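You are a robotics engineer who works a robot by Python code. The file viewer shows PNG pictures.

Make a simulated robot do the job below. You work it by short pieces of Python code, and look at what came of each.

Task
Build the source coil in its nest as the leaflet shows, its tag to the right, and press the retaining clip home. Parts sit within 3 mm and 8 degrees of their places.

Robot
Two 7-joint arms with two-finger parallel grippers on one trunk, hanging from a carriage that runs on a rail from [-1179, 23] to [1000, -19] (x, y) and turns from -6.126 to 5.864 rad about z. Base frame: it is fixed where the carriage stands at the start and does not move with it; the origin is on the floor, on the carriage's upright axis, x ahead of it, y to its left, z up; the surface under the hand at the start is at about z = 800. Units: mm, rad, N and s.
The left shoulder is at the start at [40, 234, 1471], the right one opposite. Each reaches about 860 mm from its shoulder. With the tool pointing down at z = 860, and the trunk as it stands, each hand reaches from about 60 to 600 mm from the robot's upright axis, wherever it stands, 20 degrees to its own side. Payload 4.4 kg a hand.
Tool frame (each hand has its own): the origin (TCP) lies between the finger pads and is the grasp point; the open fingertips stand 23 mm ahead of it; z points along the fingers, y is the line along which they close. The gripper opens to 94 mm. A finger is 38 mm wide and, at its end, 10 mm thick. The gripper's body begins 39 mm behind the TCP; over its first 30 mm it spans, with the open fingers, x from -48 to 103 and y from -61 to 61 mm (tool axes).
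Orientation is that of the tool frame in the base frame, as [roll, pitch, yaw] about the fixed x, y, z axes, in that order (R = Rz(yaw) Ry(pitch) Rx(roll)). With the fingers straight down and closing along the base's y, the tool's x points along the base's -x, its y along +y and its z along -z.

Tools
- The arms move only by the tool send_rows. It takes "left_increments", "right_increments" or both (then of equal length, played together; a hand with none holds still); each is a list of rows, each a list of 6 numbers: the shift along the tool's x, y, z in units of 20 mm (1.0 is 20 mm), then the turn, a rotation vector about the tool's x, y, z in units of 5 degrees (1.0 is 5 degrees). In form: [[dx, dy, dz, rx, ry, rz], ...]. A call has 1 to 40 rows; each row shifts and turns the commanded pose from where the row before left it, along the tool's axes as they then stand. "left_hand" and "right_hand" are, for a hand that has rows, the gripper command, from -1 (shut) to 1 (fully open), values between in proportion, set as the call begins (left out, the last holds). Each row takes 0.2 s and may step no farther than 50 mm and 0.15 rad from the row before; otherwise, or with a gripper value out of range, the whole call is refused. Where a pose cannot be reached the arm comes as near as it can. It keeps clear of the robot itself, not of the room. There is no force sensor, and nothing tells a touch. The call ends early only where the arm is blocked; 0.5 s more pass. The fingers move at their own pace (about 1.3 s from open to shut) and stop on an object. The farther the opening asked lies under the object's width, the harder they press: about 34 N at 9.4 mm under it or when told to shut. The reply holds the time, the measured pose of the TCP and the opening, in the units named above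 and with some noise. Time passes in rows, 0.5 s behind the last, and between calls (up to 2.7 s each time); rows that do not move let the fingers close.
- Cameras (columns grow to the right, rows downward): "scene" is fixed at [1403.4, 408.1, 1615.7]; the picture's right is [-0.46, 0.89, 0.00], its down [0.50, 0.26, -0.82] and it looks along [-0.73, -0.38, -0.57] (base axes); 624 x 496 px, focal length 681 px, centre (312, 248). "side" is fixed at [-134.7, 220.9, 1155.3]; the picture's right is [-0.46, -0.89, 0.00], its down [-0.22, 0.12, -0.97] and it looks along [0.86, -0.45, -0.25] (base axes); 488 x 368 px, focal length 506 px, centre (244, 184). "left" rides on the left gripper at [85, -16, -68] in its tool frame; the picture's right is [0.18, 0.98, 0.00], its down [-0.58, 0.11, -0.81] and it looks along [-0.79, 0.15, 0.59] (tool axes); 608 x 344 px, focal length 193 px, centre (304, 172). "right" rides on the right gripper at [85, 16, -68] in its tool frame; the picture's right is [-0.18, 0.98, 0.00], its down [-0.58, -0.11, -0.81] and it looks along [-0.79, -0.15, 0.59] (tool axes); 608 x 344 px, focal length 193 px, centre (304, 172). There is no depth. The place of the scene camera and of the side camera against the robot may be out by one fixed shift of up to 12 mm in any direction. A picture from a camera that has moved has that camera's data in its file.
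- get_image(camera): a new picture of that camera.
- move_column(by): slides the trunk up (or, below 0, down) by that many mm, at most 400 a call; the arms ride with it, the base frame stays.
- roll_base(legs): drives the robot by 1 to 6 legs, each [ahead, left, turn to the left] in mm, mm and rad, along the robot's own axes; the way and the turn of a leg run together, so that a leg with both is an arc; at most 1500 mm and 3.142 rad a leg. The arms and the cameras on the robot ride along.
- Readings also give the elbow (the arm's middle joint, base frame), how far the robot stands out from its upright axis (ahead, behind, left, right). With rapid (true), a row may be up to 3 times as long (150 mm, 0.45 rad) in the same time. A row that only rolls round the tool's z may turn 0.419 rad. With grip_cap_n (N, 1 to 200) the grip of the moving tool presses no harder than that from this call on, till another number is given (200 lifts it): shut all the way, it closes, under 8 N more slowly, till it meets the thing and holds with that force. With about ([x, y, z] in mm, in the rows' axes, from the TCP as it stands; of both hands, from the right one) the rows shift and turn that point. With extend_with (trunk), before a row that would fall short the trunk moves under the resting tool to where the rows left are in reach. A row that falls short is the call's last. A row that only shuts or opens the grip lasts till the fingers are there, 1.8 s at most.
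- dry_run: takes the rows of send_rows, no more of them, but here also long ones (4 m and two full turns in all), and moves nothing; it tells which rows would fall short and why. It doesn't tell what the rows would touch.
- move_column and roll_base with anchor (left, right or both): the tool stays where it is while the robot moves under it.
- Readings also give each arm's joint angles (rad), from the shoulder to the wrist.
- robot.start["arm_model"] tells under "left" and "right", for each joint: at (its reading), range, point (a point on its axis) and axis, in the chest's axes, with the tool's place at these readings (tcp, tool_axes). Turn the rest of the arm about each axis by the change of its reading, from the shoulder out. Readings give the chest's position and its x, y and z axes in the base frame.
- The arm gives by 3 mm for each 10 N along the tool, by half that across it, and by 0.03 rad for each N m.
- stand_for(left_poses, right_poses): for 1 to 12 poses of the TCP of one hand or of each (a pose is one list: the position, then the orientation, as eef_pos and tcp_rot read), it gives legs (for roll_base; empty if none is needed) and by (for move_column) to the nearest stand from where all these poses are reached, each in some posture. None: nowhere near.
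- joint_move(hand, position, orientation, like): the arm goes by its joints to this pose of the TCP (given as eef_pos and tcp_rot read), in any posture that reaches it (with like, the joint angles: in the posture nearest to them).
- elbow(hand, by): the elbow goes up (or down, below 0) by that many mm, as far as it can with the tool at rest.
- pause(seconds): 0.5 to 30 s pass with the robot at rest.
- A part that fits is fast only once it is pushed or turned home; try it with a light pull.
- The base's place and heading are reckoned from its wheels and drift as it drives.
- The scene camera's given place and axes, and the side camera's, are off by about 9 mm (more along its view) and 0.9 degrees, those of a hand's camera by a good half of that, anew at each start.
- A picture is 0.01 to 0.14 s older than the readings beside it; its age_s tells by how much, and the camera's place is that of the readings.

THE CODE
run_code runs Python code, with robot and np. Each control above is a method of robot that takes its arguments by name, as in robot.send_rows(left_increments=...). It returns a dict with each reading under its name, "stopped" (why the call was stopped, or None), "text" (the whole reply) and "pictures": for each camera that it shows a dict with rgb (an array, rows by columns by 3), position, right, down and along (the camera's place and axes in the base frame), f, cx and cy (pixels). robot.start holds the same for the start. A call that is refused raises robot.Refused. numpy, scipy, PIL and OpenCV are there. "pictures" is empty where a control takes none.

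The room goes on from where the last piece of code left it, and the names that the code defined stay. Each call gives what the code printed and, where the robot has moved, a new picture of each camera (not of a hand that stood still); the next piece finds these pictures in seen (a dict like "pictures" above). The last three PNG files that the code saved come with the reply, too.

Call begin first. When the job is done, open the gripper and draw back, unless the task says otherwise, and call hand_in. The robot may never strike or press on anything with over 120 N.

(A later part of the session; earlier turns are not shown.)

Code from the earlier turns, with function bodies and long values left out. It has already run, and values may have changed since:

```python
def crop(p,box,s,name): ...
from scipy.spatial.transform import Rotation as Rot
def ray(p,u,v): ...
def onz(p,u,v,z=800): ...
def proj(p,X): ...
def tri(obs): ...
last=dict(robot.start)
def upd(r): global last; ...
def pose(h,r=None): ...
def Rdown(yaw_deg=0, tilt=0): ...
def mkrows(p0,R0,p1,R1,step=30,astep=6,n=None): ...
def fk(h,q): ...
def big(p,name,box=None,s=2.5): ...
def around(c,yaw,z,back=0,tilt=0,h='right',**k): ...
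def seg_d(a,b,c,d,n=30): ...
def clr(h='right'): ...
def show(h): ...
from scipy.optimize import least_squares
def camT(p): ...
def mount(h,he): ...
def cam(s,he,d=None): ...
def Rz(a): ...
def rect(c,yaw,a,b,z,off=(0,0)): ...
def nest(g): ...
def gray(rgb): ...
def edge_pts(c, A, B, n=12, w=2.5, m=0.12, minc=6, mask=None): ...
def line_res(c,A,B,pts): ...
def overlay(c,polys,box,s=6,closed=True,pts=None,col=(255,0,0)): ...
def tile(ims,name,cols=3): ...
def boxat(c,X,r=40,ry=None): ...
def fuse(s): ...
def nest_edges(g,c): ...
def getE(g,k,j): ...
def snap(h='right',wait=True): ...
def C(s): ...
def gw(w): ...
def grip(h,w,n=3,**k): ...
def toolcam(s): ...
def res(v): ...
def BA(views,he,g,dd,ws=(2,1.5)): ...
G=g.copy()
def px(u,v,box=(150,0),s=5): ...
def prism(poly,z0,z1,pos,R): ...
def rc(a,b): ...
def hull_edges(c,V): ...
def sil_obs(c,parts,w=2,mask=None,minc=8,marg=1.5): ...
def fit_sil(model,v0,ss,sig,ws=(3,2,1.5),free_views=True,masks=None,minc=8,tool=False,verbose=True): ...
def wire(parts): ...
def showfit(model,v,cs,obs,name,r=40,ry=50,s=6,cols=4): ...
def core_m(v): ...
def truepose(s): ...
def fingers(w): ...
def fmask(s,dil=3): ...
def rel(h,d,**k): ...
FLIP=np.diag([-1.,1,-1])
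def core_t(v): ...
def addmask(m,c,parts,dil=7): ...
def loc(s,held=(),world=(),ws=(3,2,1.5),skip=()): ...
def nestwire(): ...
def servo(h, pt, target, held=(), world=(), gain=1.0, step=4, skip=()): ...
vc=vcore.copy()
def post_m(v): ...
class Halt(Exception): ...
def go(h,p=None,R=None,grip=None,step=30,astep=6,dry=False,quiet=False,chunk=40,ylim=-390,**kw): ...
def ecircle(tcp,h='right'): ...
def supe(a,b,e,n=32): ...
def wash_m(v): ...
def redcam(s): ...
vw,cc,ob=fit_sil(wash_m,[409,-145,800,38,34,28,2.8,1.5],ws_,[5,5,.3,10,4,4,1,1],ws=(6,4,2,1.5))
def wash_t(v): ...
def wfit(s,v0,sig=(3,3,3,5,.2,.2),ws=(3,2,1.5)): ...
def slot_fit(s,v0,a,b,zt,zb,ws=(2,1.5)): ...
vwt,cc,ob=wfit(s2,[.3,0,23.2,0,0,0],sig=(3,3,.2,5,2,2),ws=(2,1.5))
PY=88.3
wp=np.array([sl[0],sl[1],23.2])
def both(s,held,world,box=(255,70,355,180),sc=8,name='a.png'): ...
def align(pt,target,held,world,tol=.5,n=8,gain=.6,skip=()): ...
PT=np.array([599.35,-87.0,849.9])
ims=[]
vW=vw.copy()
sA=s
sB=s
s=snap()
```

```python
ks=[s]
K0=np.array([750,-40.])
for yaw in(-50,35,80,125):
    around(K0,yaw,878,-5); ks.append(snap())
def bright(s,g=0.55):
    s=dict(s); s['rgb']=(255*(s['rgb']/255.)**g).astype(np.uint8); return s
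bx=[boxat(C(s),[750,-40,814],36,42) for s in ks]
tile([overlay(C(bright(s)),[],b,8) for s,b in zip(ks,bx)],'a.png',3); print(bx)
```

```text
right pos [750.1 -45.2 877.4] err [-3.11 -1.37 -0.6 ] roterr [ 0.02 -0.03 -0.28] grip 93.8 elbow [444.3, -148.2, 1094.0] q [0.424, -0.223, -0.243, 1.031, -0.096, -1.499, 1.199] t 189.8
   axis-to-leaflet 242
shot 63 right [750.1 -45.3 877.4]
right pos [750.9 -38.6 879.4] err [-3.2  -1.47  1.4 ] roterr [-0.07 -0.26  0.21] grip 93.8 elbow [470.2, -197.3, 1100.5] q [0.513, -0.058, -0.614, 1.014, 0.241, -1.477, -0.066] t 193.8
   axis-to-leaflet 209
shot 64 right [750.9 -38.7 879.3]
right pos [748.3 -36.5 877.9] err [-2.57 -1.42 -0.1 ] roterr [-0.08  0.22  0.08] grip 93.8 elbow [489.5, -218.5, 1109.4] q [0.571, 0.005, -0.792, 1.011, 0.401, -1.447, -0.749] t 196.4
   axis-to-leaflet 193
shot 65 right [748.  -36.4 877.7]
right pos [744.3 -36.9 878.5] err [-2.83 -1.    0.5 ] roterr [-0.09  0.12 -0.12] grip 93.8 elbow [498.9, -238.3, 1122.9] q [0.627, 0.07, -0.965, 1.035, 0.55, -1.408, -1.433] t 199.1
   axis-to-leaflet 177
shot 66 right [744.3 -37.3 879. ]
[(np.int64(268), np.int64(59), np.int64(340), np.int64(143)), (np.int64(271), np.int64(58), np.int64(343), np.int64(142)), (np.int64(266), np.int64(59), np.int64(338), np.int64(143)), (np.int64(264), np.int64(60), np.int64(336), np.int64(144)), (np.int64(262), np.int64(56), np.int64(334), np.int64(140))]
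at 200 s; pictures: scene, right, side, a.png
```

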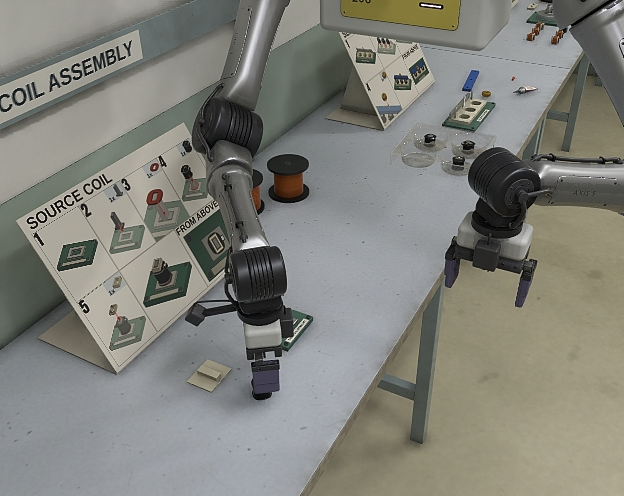

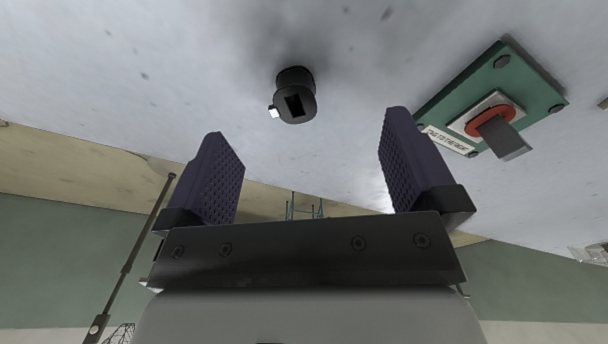

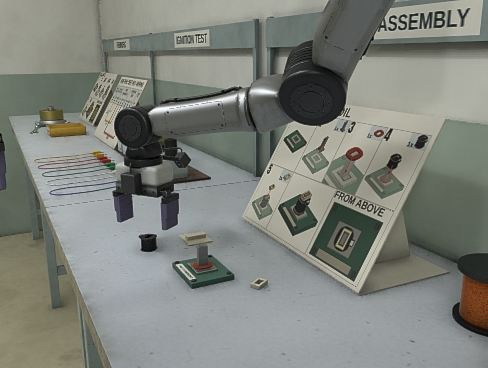

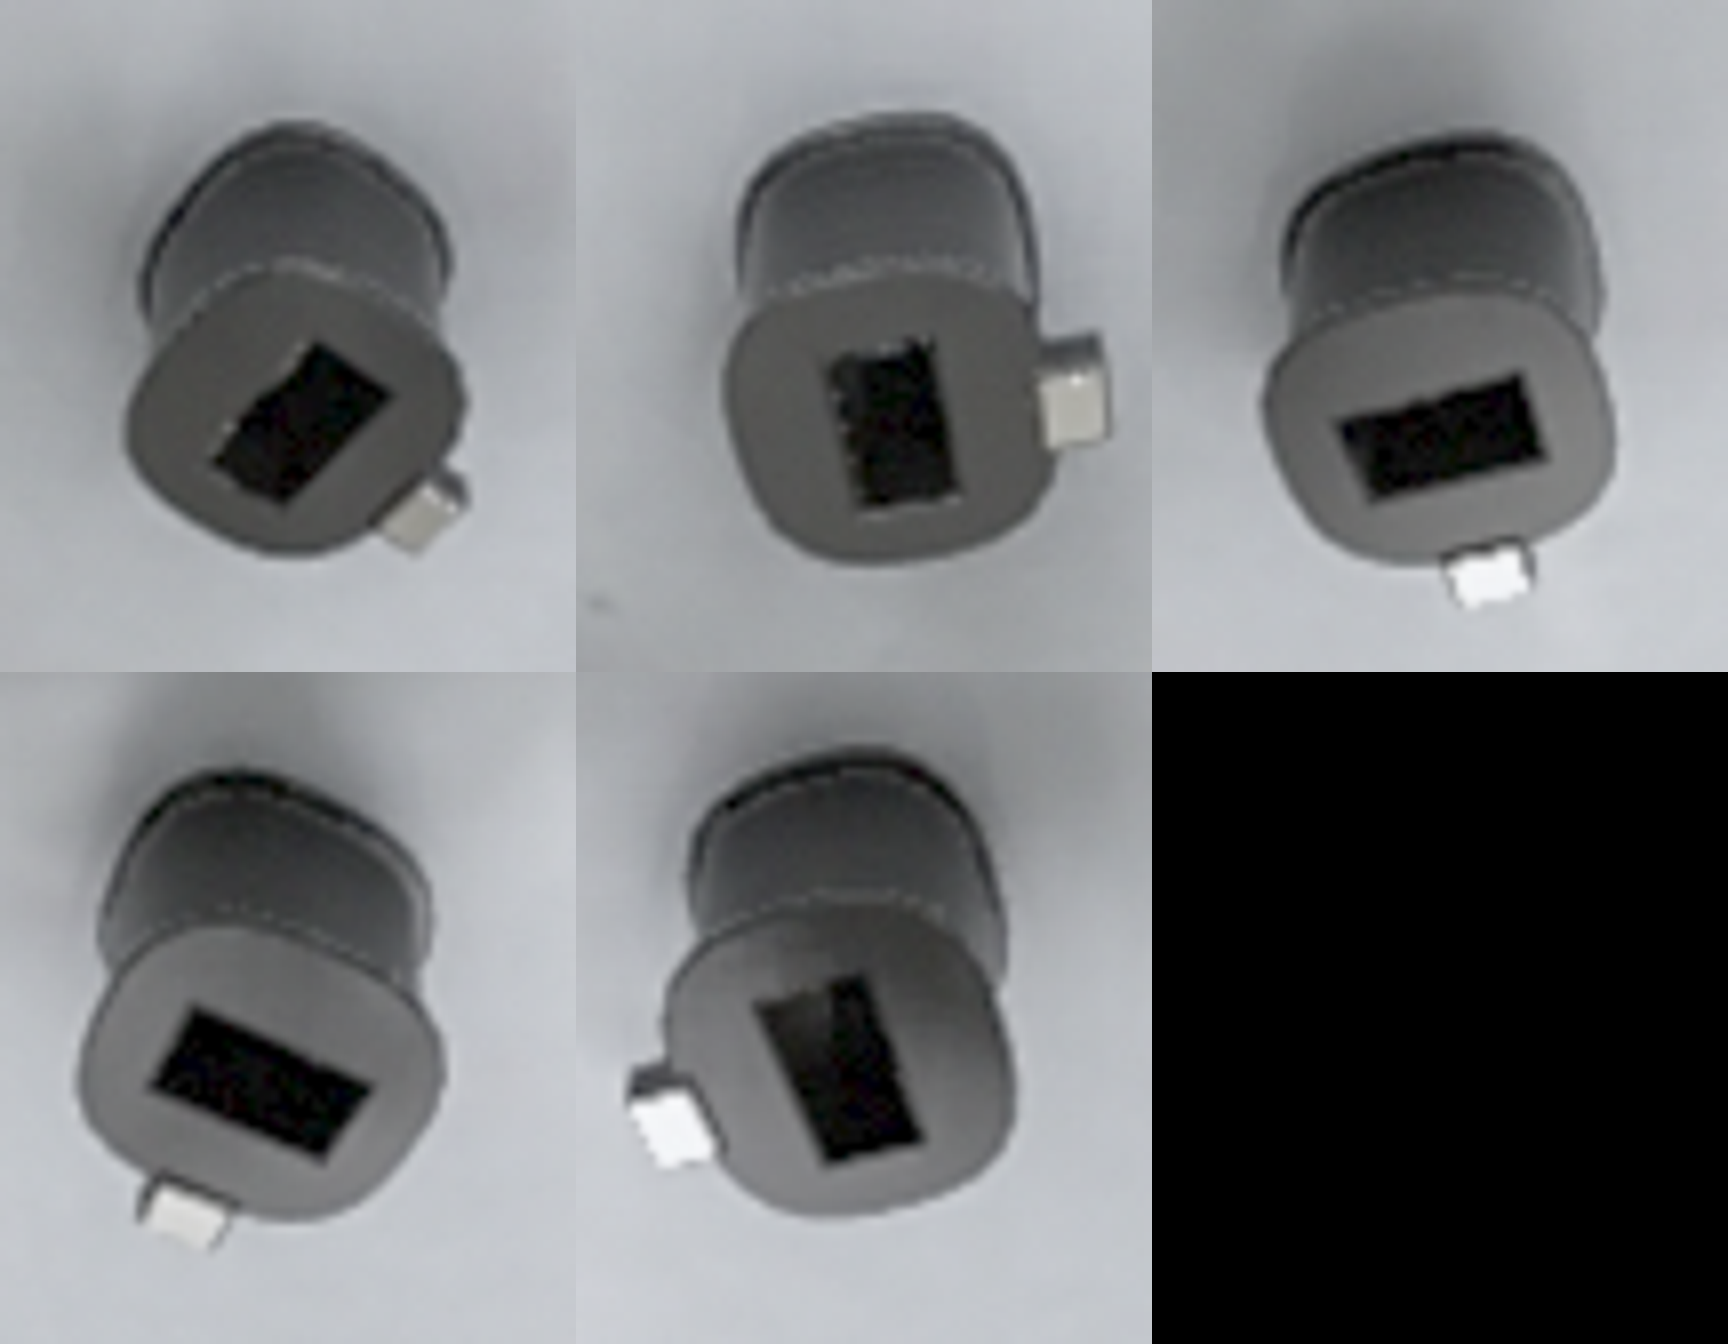

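```python
def coil_parts(pos,R,a,b,e,H,t):
    return [prism(supe(a,b,e,24),0,t,pos,R),prism(supe(a,b,e,24),H-t,H,pos,R),prism(supe(a-4,b-4,e,24),t,H-t,pos,R),prism(rc(7,8)+[a/2+2.5,0],H-4,H+1.5,pos,R)]
def coil_m(v):
    x,y,z,yaw,a,b,e,H=v; return coil_parts(np.array([x,y,z]),Rz(yaw),a,b,e,H,1.8)
def fit_coil(pm,v0,sig,ss,tool=False,ws=(4,3,2,1.5),free=True):
    # pm(v)-> pos,R,a,b,e,H,sa,sb
    v=np.array(v0,float);v0=v.copy();sig=np.array(sig,float);nv=len(v);dd=np.zeros((len(ss),3))
    def cams(dd):
        out=[]
        for s,d in zip(ss,dd):
            s=bright(s,.7); c=toolcam(s) if tool else C(s); c['position']=c['position']+d; out.append(c)
        return out
    def geo(v):
        pos,R,a,b,e,H,sa,sb=pm(v); return coil_parts(pos,R,a,b,e,H,1.8)+[prism(rc(sa,sb),H,H,pos,R)]
    mk=[fmask(s) for s in ss]
    for w in ws:
        g_=geo(v);obs=[]
        for c,m in zip(cams(dd),mk):
            o=[q for q in sil_obs(c,g_[:4],w,m,8,marg=.7) if q[0]<2]
            o+=[(4,i,(i+1)%4,edge_pts(c,g_[4][i],g_[4][(i+1)%4],n=7,w=w,mask=m,m=.2)) for i in range(4)]
            obs.append([q for q in o if len(q[3])])
        def res(x):
            g_=geo(x[:nv]);d=x[nv:].reshape(-1,3)
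            r=[line_res(c,g_[k][i],g_[k][j],pts)/.3 for c,ob in zip(cams_(d),obs) for k,i,j,pts in ob]
            return np.concatenate(r+[(x[:nv]-v0)/sig,d.ravel()/(.5 if free else .01)])
        c0=cams(0*dd); cams_=lambda d:[dict(c,position=c['position']+q) for c,q in zip(c0,d)]
        f=least_squares(res,np.r_[v,dd.ravel()],loss='soft_l1',max_nfev=30); v=f.x[:nv];dd=f.x[nv:].reshape(-1,3)
    ne=sum(len(o[3]) for ob in obs for o in ob)
    print('fit',v,'\n sd',np.sqrt(np.diag(np.linalg.inv(f.jac.T@f.jac)))[:nv],'n',ne,'med',np.median(np.abs(f.fun[:ne]))*.3)
    return v,cams(dd),obs,geo
pmw=lambda v:(v[:3],Rz(v[3]),*v[4:])
vk,cc,ob,geo=fit_coil(pmw,[750,-40,800,33,28,31,2.6,26,9.8,18],[5,5,.3,10,3,3,.5,4,2,2],ks)
showfit(geo,vk,cc,ob,'a.png',36,42,7,3)
```

```text
code28:4: RuntimeWarning: divide by zero encountered in power
  return np.c_[a/2*np.sign(np.cos(t))*np.abs(np.cos(t))**(2/e),b/2*np.sign(np.sin(t))*np.abs(np.sin(t))**(2/e)]
code28:4: RuntimeWarning: invalid value encountered in multiply
  return np.c_[a/2*np.sign(np.cos(t))*np.abs(np.cos(t))**(2/e),b/2*np.sign(np.sin(t))*np.abs(np.sin(t))**(2/e)]
code11:28: RuntimeWarning: invalid value encountered in divide
  a,b=proj(c,A),proj(c,B); d=(b-a)/np.linalg.norm(b-a); return (pts-a)@np.array([-d[1],d[0]])
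fit [752.61 -40.5  800.07  41.78  29.67  31.71   2.61  25.11   9.63  17.53] 
 sd [0.3  0.35 0.28 0.33 0.11 0.11 0.03 0.1  0.08 0.08] n 455 med 0.10999099913966044
at 200 s; pictures: a.png
```

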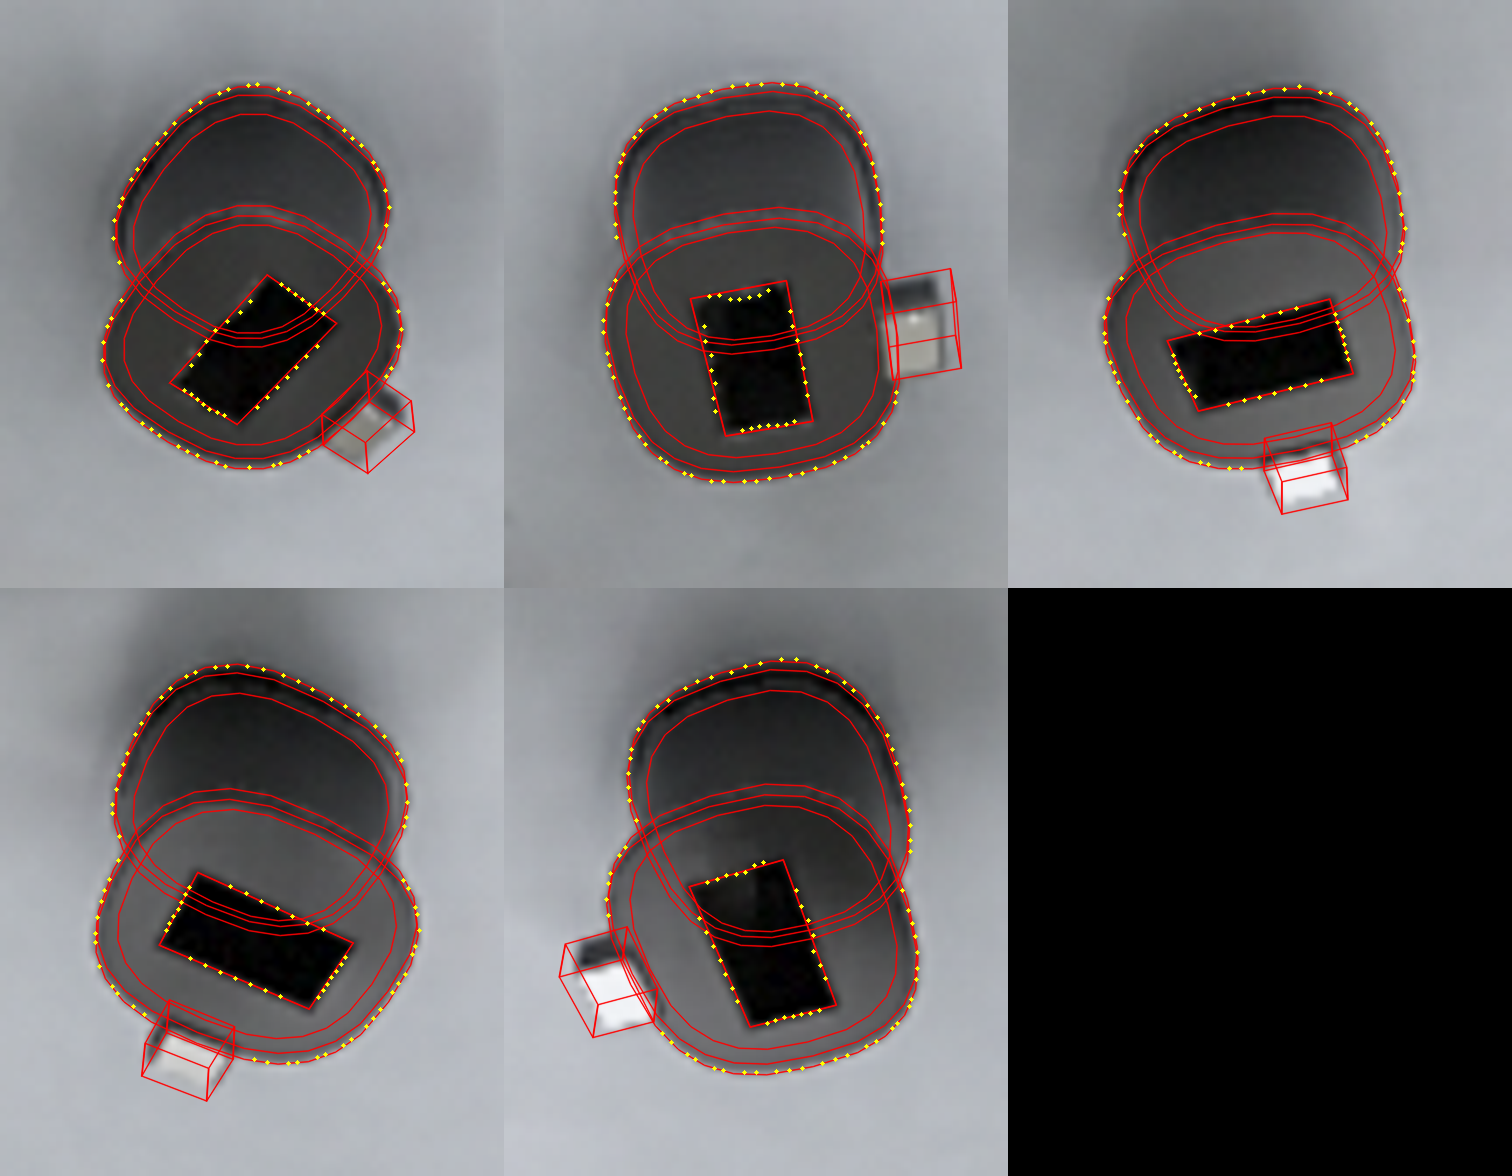

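```python
import warnings; warnings.filterwarnings('ignore')
def pmt(v): return (v[:3],Rot.from_euler('xyz',[v[4],v[5],v[3]],degrees=True).as_matrix()@FLIP,*vk[4:])
def ktool(s,v0,sig=(3,3,3,5,.2,.2),ws=(4,3,2,1.5)): return fit_coil(pmt,v0,sig,[s],tool=True,ws=ws,free=False)
Rk=Rdown(41.8); off=np.array([3,1.3,0])
go('right',np.array([752.6,-40.5,865])+off,Rk,grip=gw(52)); s=snap()
t0=s['R'].T@(vk[:3]-s['tcp']); vkt,cc,ob,geot=ktool(s,np.r_[t0,0,0,0])
assert np.linalg.norm(vkt[:2])<4
rel('right',[vkt[0],vkt[1],vkt[2]-29],step=8); s=snap()
vkt,cc,ob,geot=ktool(s,[0,0,29,0,0,0])
showfit(geot,vkt,cc,ob,'a.png',70,60,7)
```

```text
right pos [750.8 -40.4 866.2] err [-4.8 -1.2  1.2] roterr [-0.08  0.23  0.12] grip 52.0 elbow [477.3, -199.7, 1105.0] q [0.527, -0.056, -0.637, 0.956, 0.267, -1.431, -0.182] t 203.0
   axis-to-leaflet 209
shot 67 right [750.8 -40.2 866.2]
fit [-1.2  -0.93 64.88 -0.45  0.03  0.01] 
 sd [0.15 0.06 0.19 0.74 0.14 0.17] n 92 med 0.12858757087009223
right pos [752.7 -37.9 829.7] err [-4.41  1.2   0.58] roterr [-0.05  0.19  0.17] grip 52.0 elbow [487.5, -182.1, 1112.2] q [0.564, -0.101, -0.639, 0.752, 0.265, -1.285, -0.211] t 205.0
   axis-to-leaflet 229
shot 68 right [752.6 -38.1 829.8]
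fit [ 1.34 -1.09 29.12 -0.82 -0.09  0.09] 
 sd [0.12 0.05 0.11 0.71 0.15 0.17] n 96 med 0.1361907685884701
at 206 s; pictures: scene, right, side, a.png
```

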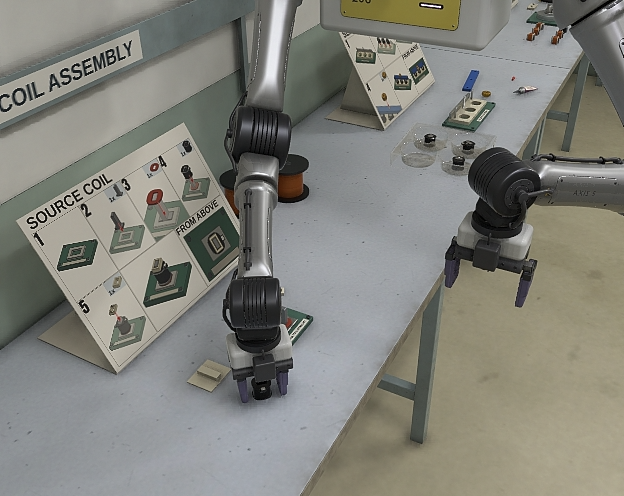

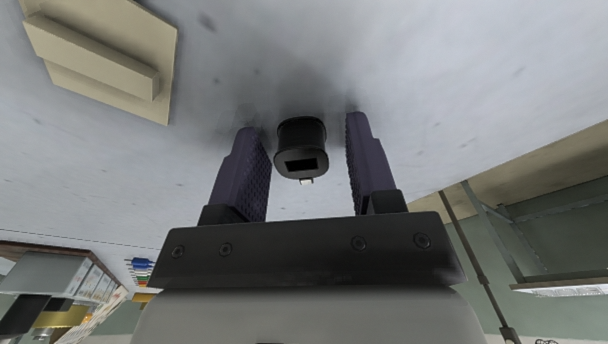

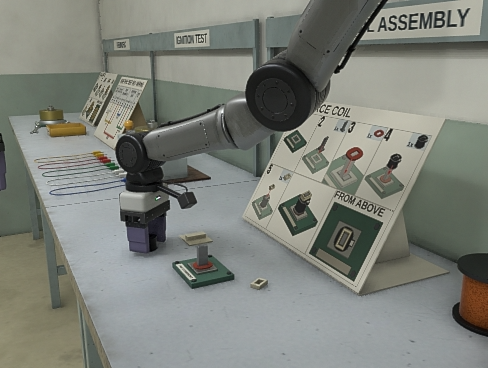

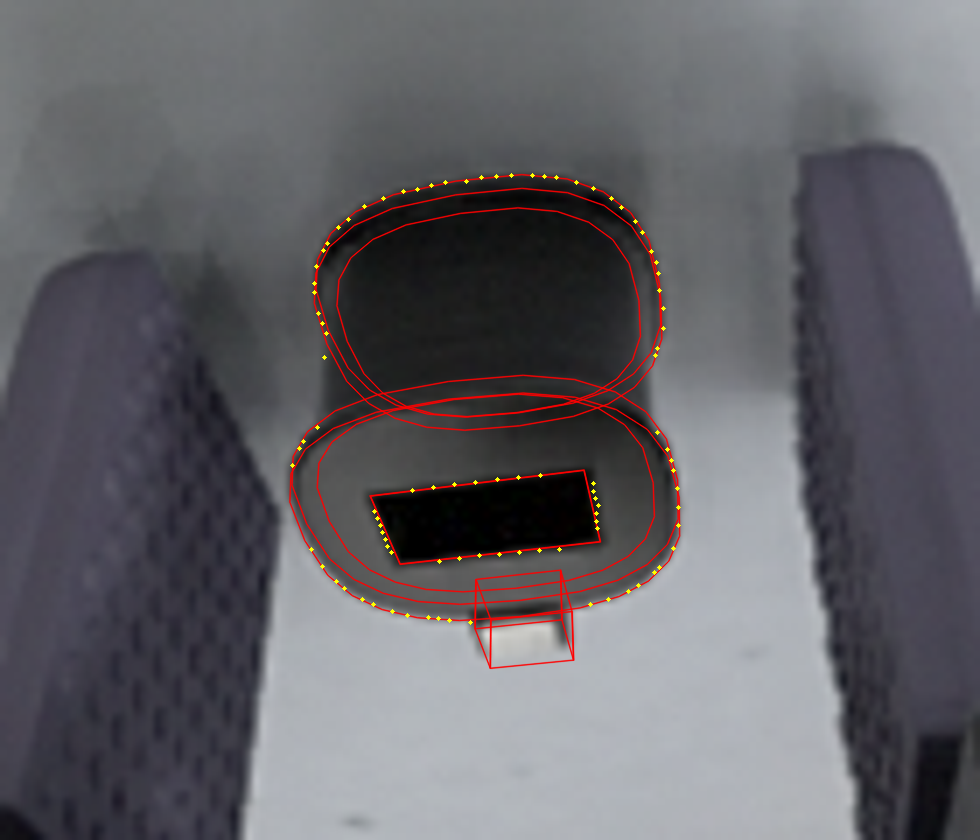

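```python
rel('right',[.8,-.8,5.6],step=2); s=snap(); vkt,cc,ob,geot=ktool(s,[.5,0,23.5,0,0,0])
if vkt[2]>23.9:
    rel('right',[0,0,vkt[2]-23.3],step=1); s=snap(); vkt,cc,ob,geot=ktool(s,[.5,0,23.5,0,0,0])
grip('right',0,n=8,grip_cap_n=15); s1=snap()
rel('right',[0,0,-25],step=4); s2=snap()
vkt2,cc,ob,geot=ktool(s2,[vkt[0],0,vkt[2],0,0,0],sig=(2,2,.5,4,1,2),ws=(2,1.5))
tile([overlay(toolcam(bright(q,.7)),[],(250,100,360,210),6) for q in(s,s1)]+[overlay(cc[0],wire(geot(vkt2)),(250,100,360,210),6)],'a.png')
```

```text
right pos [753.3 -39.9 823.7] err [-3.75  0.33  0.18] roterr [-0.05  0.19  0.17] grip 52.0 elbow [490.3, -179.8, 1115.6] q [0.572, -0.106, -0.635, 0.717, 0.267, -1.26, -0.22] t 206.5
   axis-to-leaflet 231
shot 69 right [753.2 -40.2 823.6]
fit [ 0.9   1.15 23.76 -1.43 -0.05  0.18] 
 sd [0.13 0.05 0.11 0.76 0.14 0.21] n 98 med 0.17651929664311725
grip 31.5
shot 70 right [753.2 -40.3 823.5]
right pos [752.8 -39.9 848.5] err [-4.25  0.33 -0.02] roterr [-0.05  0.19  0.17] grip 31.5 elbow [478.7, -192.4, 1103.5] q [0.545, -0.077, -0.635, 0.86, 0.264, -1.361, -0.201] t 212.6
   axis-to-leaflet 218
shot 71 right [752.7 -39.9 848.2]
fit [ 0.37 -0.26 23.9   0.69  0.19 -0.  ] 
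 sd [0.16 0.11 0.13 0.98 0.34 0.31] n 66 med 0.2133779933702075
at 213 s; pictures: scene, right, side, a.png
```

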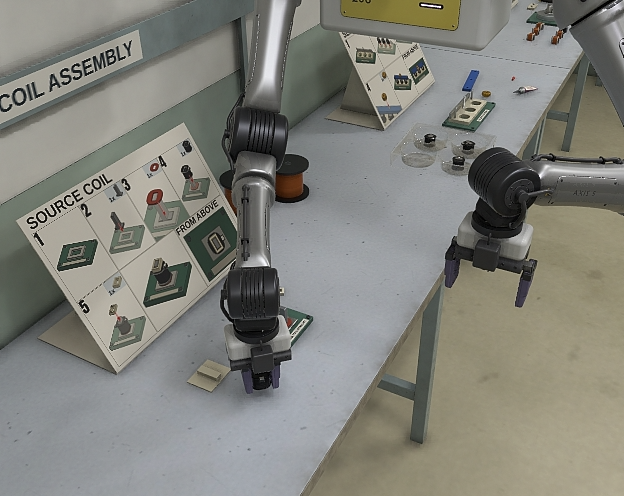

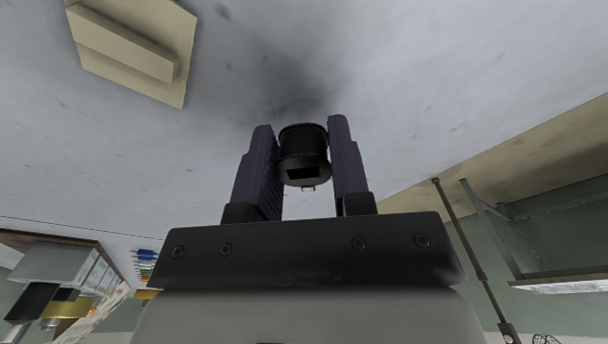

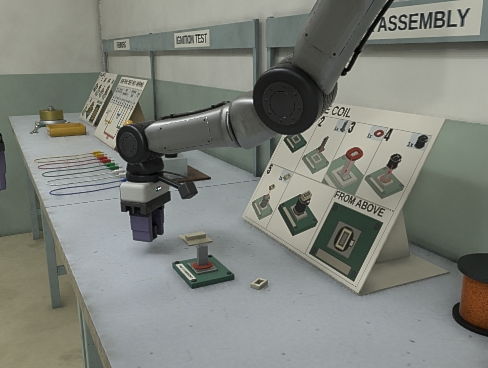

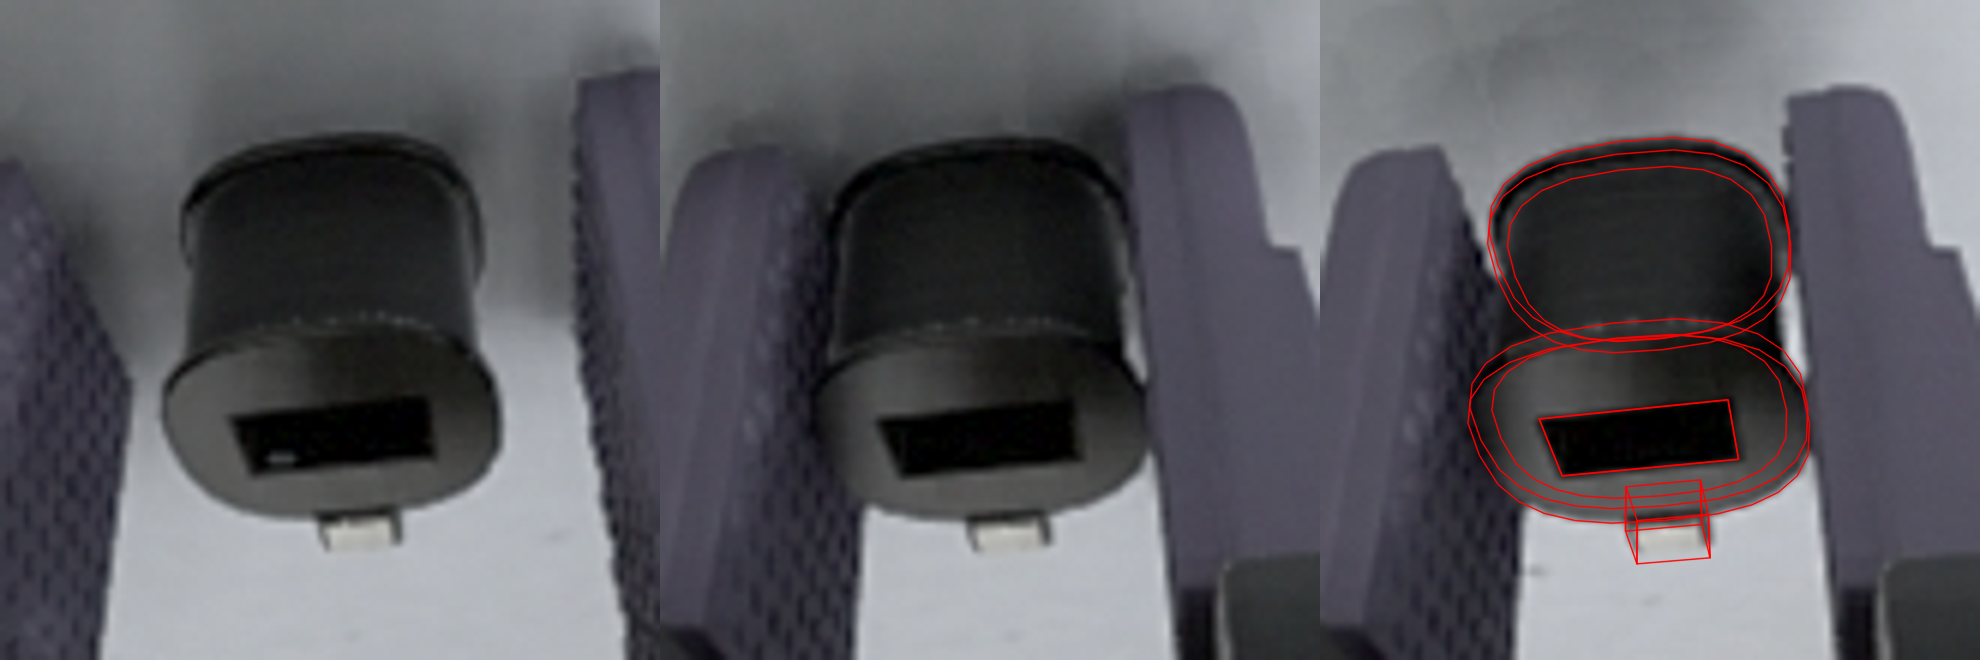

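```python
go('right',[745,-40,905],step=12,quiet=True)
go('right',[730,-50,905],Rdown(110),astep=5)
go('right',[690,-65,905],Rdown(178.7),astep=5)
go('right',[665,-75,900],step=10)
r=upd(robot.move_column(by=80,anchor='right')); print(r['text']); cmd={h:pose(h) for h in('left','right')}
```

```text
right pos [726.8 -51.2 906.3] err [-3.2 -1.2  1.3] roterr [0.   0.16 0.1 ] grip 31.5 elbow [485.0, -266.7, 1109.5] q [0.569, 0.14, -0.913, 1.246, 0.525, -1.532, -1.148] t 217.9
   axis-to-leaflet 147
right pos [686.5 -66.9 905.9] err [-3.5 -1.9  0.9] roterr [-0.15  0.12  0.04] grip 31.5 elbow [497.4, -327.8, 1127.7] q [0.651, 0.311, -1.208, 1.426, 0.716, -1.45, -2.117] t 221.1
   axis-to-leaflet 108
right pos [662.5 -77.3 899.6] err [-2.5 -2.3 -0.4] roterr [-0.15  0.   -0.08] grip 31.5 elbow [480.3, -345.8, 1124.6] q [0.609, 0.36, -1.22, 1.513, 0.695, -1.454, -2.075] t 222.0
   axis-to-leaflet 91
time: 223.8
left_eef_pos: [578.8, 257.2, 1098.4]
left_tcp_rot: [3.141, 0.0, 3.139]
left_grip_width: 93.9
left_joint angles: [0.136, 0.726, -0.52, 2.157, 0.716, -1.808, 0.77]
left_elbow: [334.3, 468.4, 1208.2]
right_eef_pos: [662.6, -77.3, 899.2]
right_tcp_rot: [3.139, 0.002, -0.024]
right_grip_width: 31.5
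right_joint angles: [0.565, 0.278, -1.253, 1.246, 0.656, -1.258, -2.159]
right_elbow: [470.0, -313.5, 1183.5]
trunk travel left (down, up): [-630.0, 140.0]
robot x, y, heading: [226.3, -3.1, -0.002]
stands out: [550.0, 94.0, 553.0, 389.0]
chest position: [226.5, -5.4, 1490.5]
chest axes: [[1.0, -0.0014, -0.0001], [0.0014, 1.0, -0.0001], [0.0001, 0.0001, 1.0]]
at 224 s; pictures: scene, right, left, side
```

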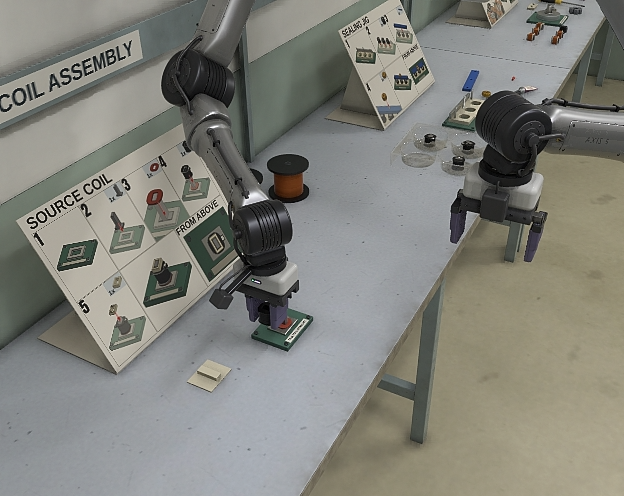

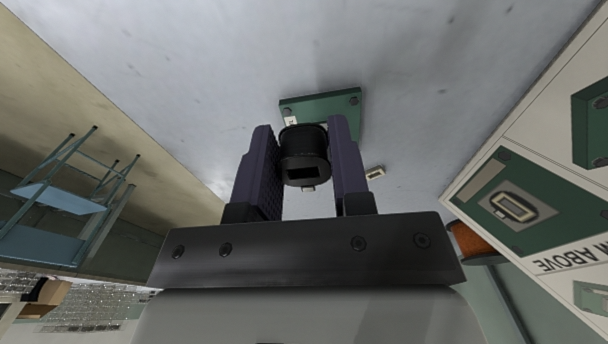

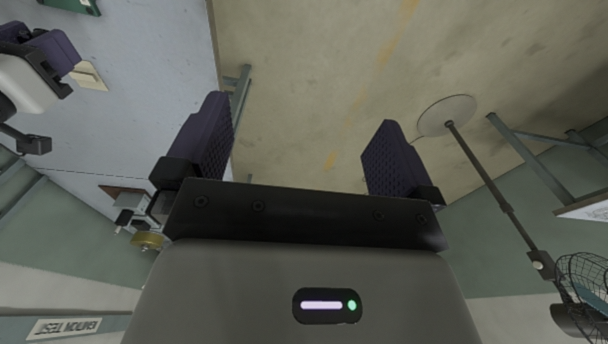

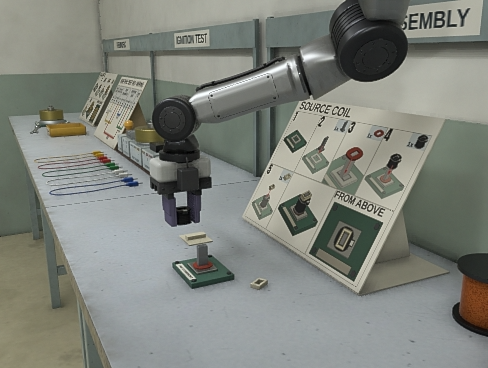

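```python
def fedge(k,j,o):
    if k=='pb': Q=rect(G[:2],G[2],G[5]+2*o,G[6]+2*o,800.,(0,G[12]))
    else: Q=rect(G[:2],G[2],G[7]+2*o,G[8]+2*o,G[4]-.7)
    return Q[j],Q[(j+1)%4]
FOFF={}
for j,ids in{0:[2,3,38,61],1:[5,4],2:[12,11],3:[10,9,36,60]}.items():
    for k in('pb','ft'):
        os_=[]
        for i in ids:
            c=C(i);o=.5
            for w in(2.5,1.5):
                pts=edge_pts(c,*fedge(k,j,o),n=14,w=w,minc=12)
                if len(pts)<4: break
                o=least_squares(lambda x:line_res(c,*fedge(k,j,x[0]),pts),[o],loss='soft_l1',f_scale=.2).x[0]
            else: os_.append(o)
        print(k,j,np.array(os_)); FOFF[k,j]=float(np.median(os_))
_ne=nest_edges
def nest_edges(g,c):
    E=_ne(g,c)
    for (k,j),o in FOFF.items():
        A,B=fedge(k,j,o);mid=(A+B)/2;n=mid-[G[0],G[1],mid[2]];n/=np.linalg.norm(n);v=c['position']-mid;v[2]=0
        if n@v/np.linalg.norm(v)>.6: E.append((k,j,A,B))
    return E
POST=np.array([599.05,-87.2,849.9]); PY=88.7; vc[:4]=[POST[0],POST[1],G[3],PY]
kp=np.array([.45,-.15,23.85]); Rk=Rdown(PY+90); held=geot(vkt2)[:4]; world=core_m(vc)+wash_m(vW)
go('right',POST+[0,0,14]-Rk@kp,Rk,step=10)
s=snap(); p,R=loc(s,held,world,skip=('inner',)); print(p+R@kp-POST)
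both(s,held,world,(230,20,390,200),5)
```

```text
pb 0 [0.39 0.48 0.38 0.35]
ft 0 [0.48 0.49 0.46 0.46]
pb 1 [1.81 1.8 ]
ft 1 [0.28 0.27]
pb 2 [0.42 0.47]
ft 2 [0.26 0.19]
pb 3 [0.28 0.71 1.8  2.45]
ft 3 [ 0.46  0.5  -1.2   0.37]
right pos [597.9 -87.4 887.8] err [-0.7  -0.06  0.05] roterr [-0.15  0.12 -0.07] grip 31.5 elbow [438.8, -344.4, 1176.6] q [0.468, 0.365, -1.29, 1.426, 0.578, -1.269, -2.047] t 225.7
   axis-to-leaflet 130
shot 72 right [598.3 -87.3 887.8]
loc [ 0.38  0.52  0.38 -0.01 -0.01 -0.03] n 91 med 0.07
[ 0.38 -0.1  15.03]
at 226 s; pictures: scene, right, side, a.png
```

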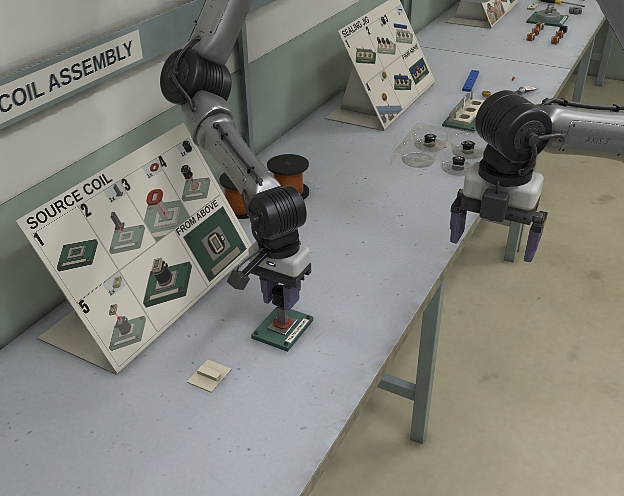

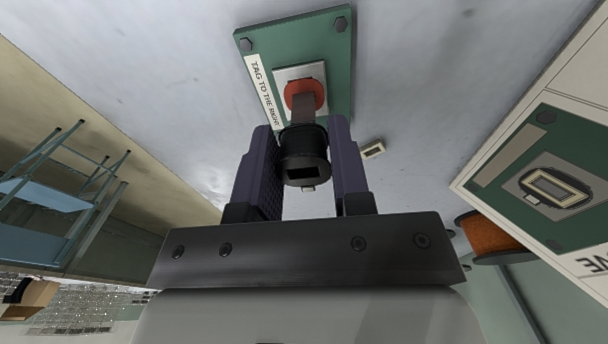

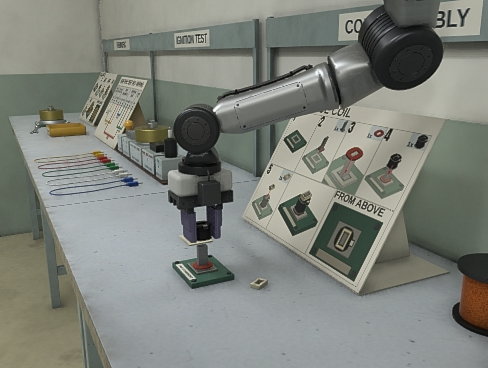

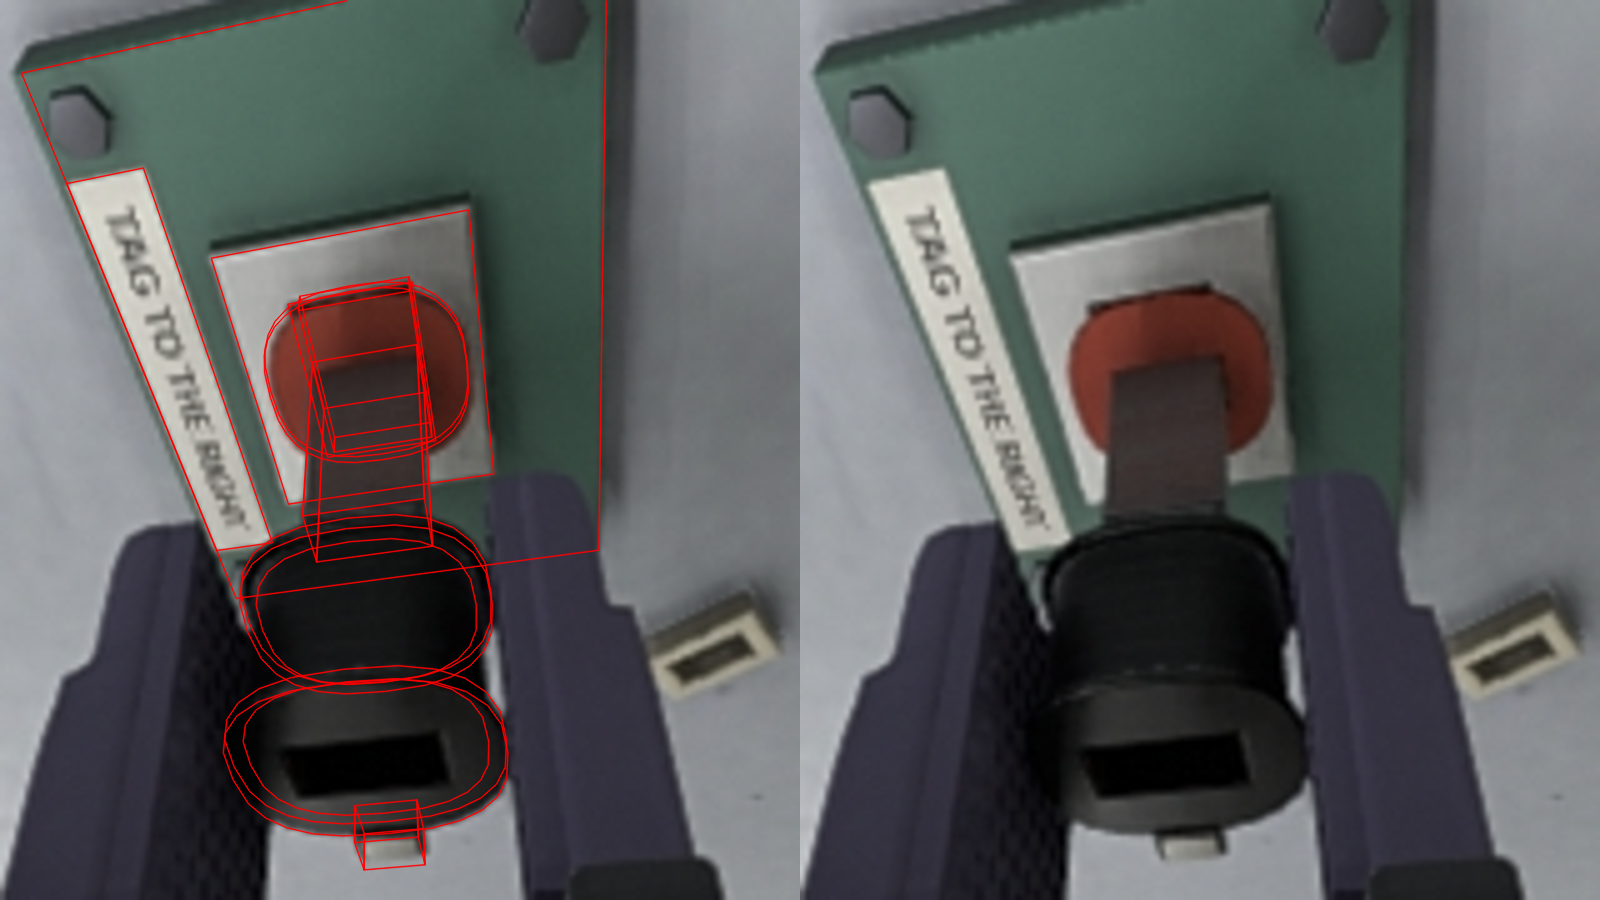

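```python
SK=('inner',)
s,p,R=servo('right',kp,POST+[0,0,5],held,world,gain=.6,step=2,skip=SK)
s,ok=align(kp,POST+[0,0,1.3],held,world,tol=.45,skip=SK)
if ok: s,p,R=servo('right',kp,POST+[0,0,-3],held,world,gain=.3,step=1,skip=SK)
both(s,held,world,(245,60,365,205),6.5)
```

```text
shot 73 right [598.6 -88.1 878.6]
loc [-0.05  0.41 -0.56 -0.03 -0.01 -0.01] n 83 med 0.06
  off [ 0.07 -0.13 -1.93] rot [-0.13  0.02 -0.12] cmd-true [-0.31  0.13  0.89]
shot 74 right [597.9 -87.  875.2]
loc [ 0.29 -0.39  0.44 -0.02 -0.01 -0.02] n 77 med 0.06
  off [ 0.27 -0.36  0.51] rot [-0.12  0.04 -0.1 ] cmd-true [-0.55  0.45  0.39]
shot 75 right [597.9 -85.7 872.3]
loc [-0.13  0.32 -0.97 -0.02 -0.   -0.02] n 76 med 0.06
  off [-0.28  0.65  1.03] rot [-0.07  0.07 -0.11] cmd-true [-0.1  -0.44 -0.64]
at 231 s; pictures: scene, right, side, a.png
```

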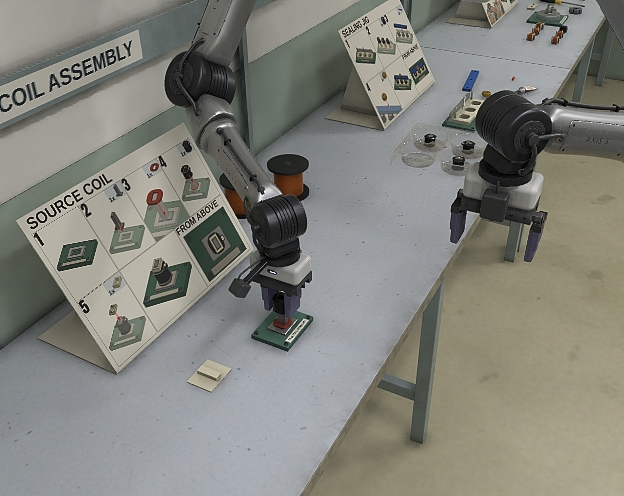

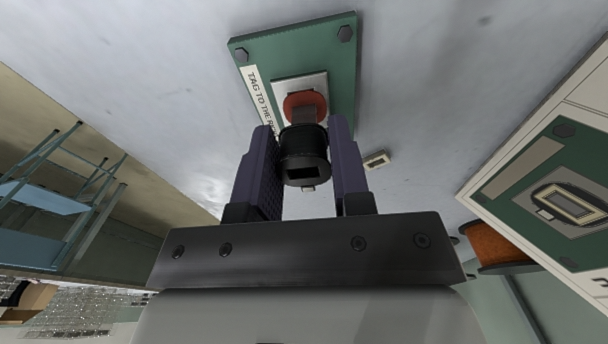

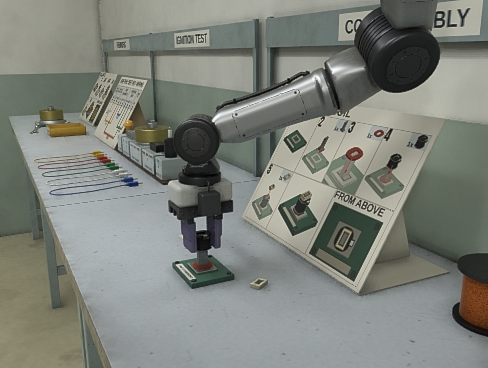

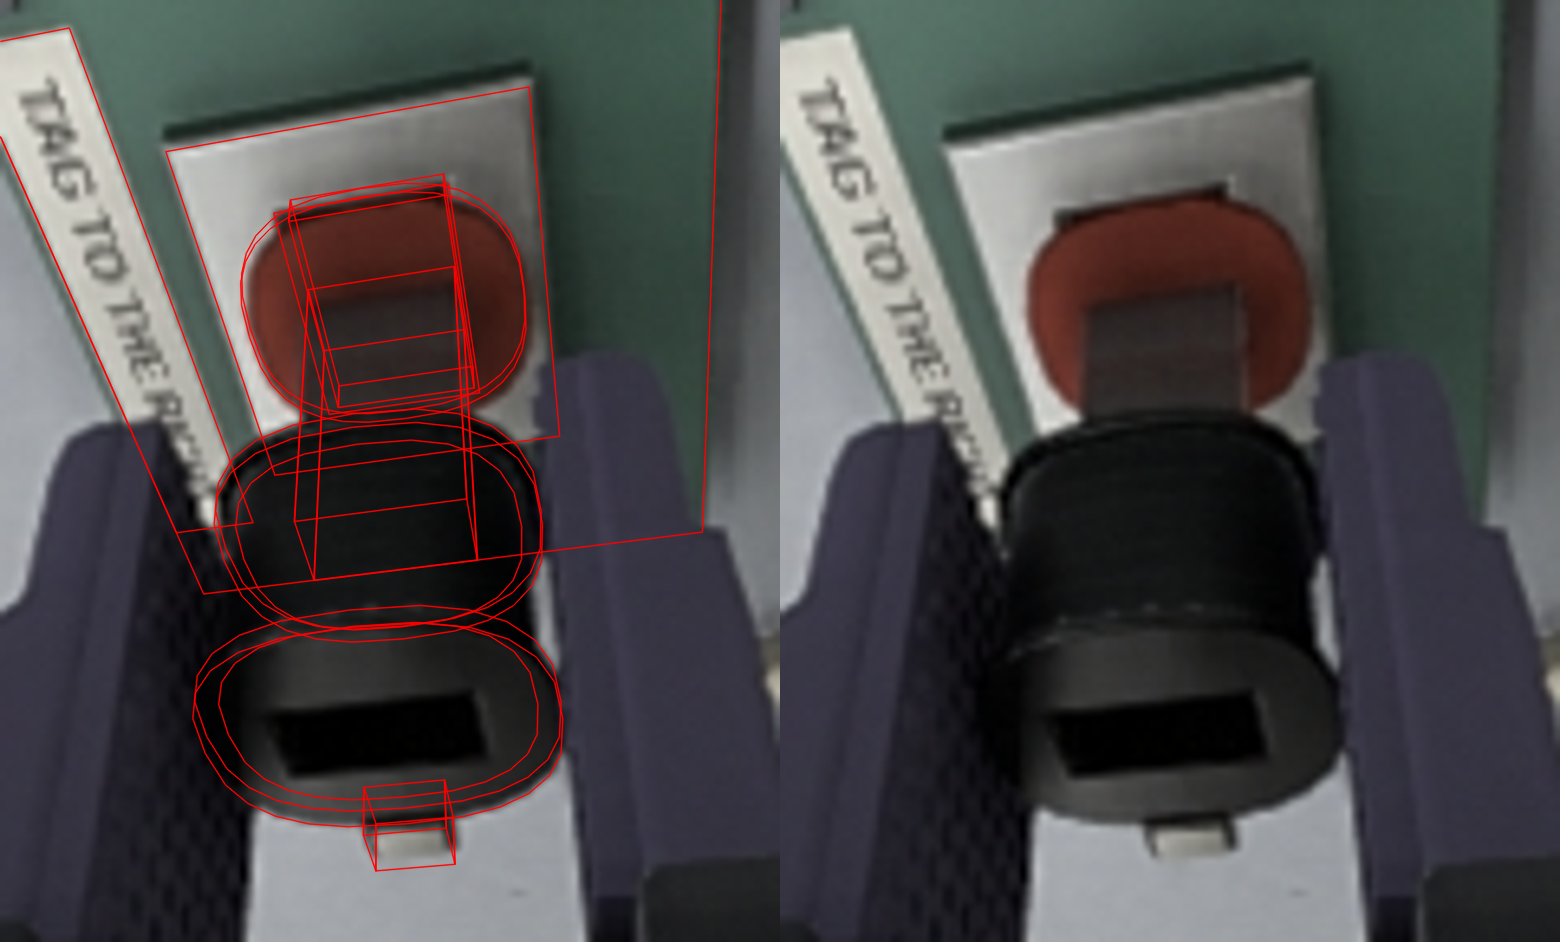

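```python
ims=[]
for z in(-5,-9,-16,-25):
    s,p,R=servo('right',kp,POST+[0,0,z],held,world,gain=.4,step=1.5,skip=SK)
    ims.append(overlay(C(bright(s,.7)),[],(255,80,355,210),4.5))
    if (cmd['right'][0]-p)[2]<-2.2: print('lagging'); break
tile(ims,'a.png',4)
```

```text
shot 76 right [598.2 -85.6 869. ]
loc [ 0.57 -0.45 -0.45 -0.02 -0.01 -0.01] n 72 med 0.05
  off [ 0.12  0.6  -0.63] rot [-0.15  0.02 -0.07] cmd-true [-0.37 -0.68 -0.01]
shot 77 right [596.8 -86.8 865.6]
loc [ 1.3   0.2  -0.07 -0.02 -0.02  0.  ] n 71 med 0.08
  off [-0.52  0.    0.19] rot [-0.13  0.03 -0.08] cmd-true [ 0.22 -0.31 -0.2 ]
shot 78 right [597.1 -87.6 858.6]
loc [ 0.42  0.35 -0.32 -0.03 -0.01 -0.01] n 66 med 0.07
  off [-0.48 -0.2  -0.19] rot [-0.09 -0.11 -0.12] cmd-true [ 0.45 -0.09 -0.01]
shot 79 right [597.2 -87.7 850.2]
loc [ 1.41  0.81 -0.47 -0.01 -0.01 -0.03] n 59 med 0.07
  off [-0.21  0.07  0.23] rot [-0.11 -0.06 -0.14] cmd-true [ 0.35 -0.29 -0.24]
at 238 s; pictures: scene, right, side, a.png
```

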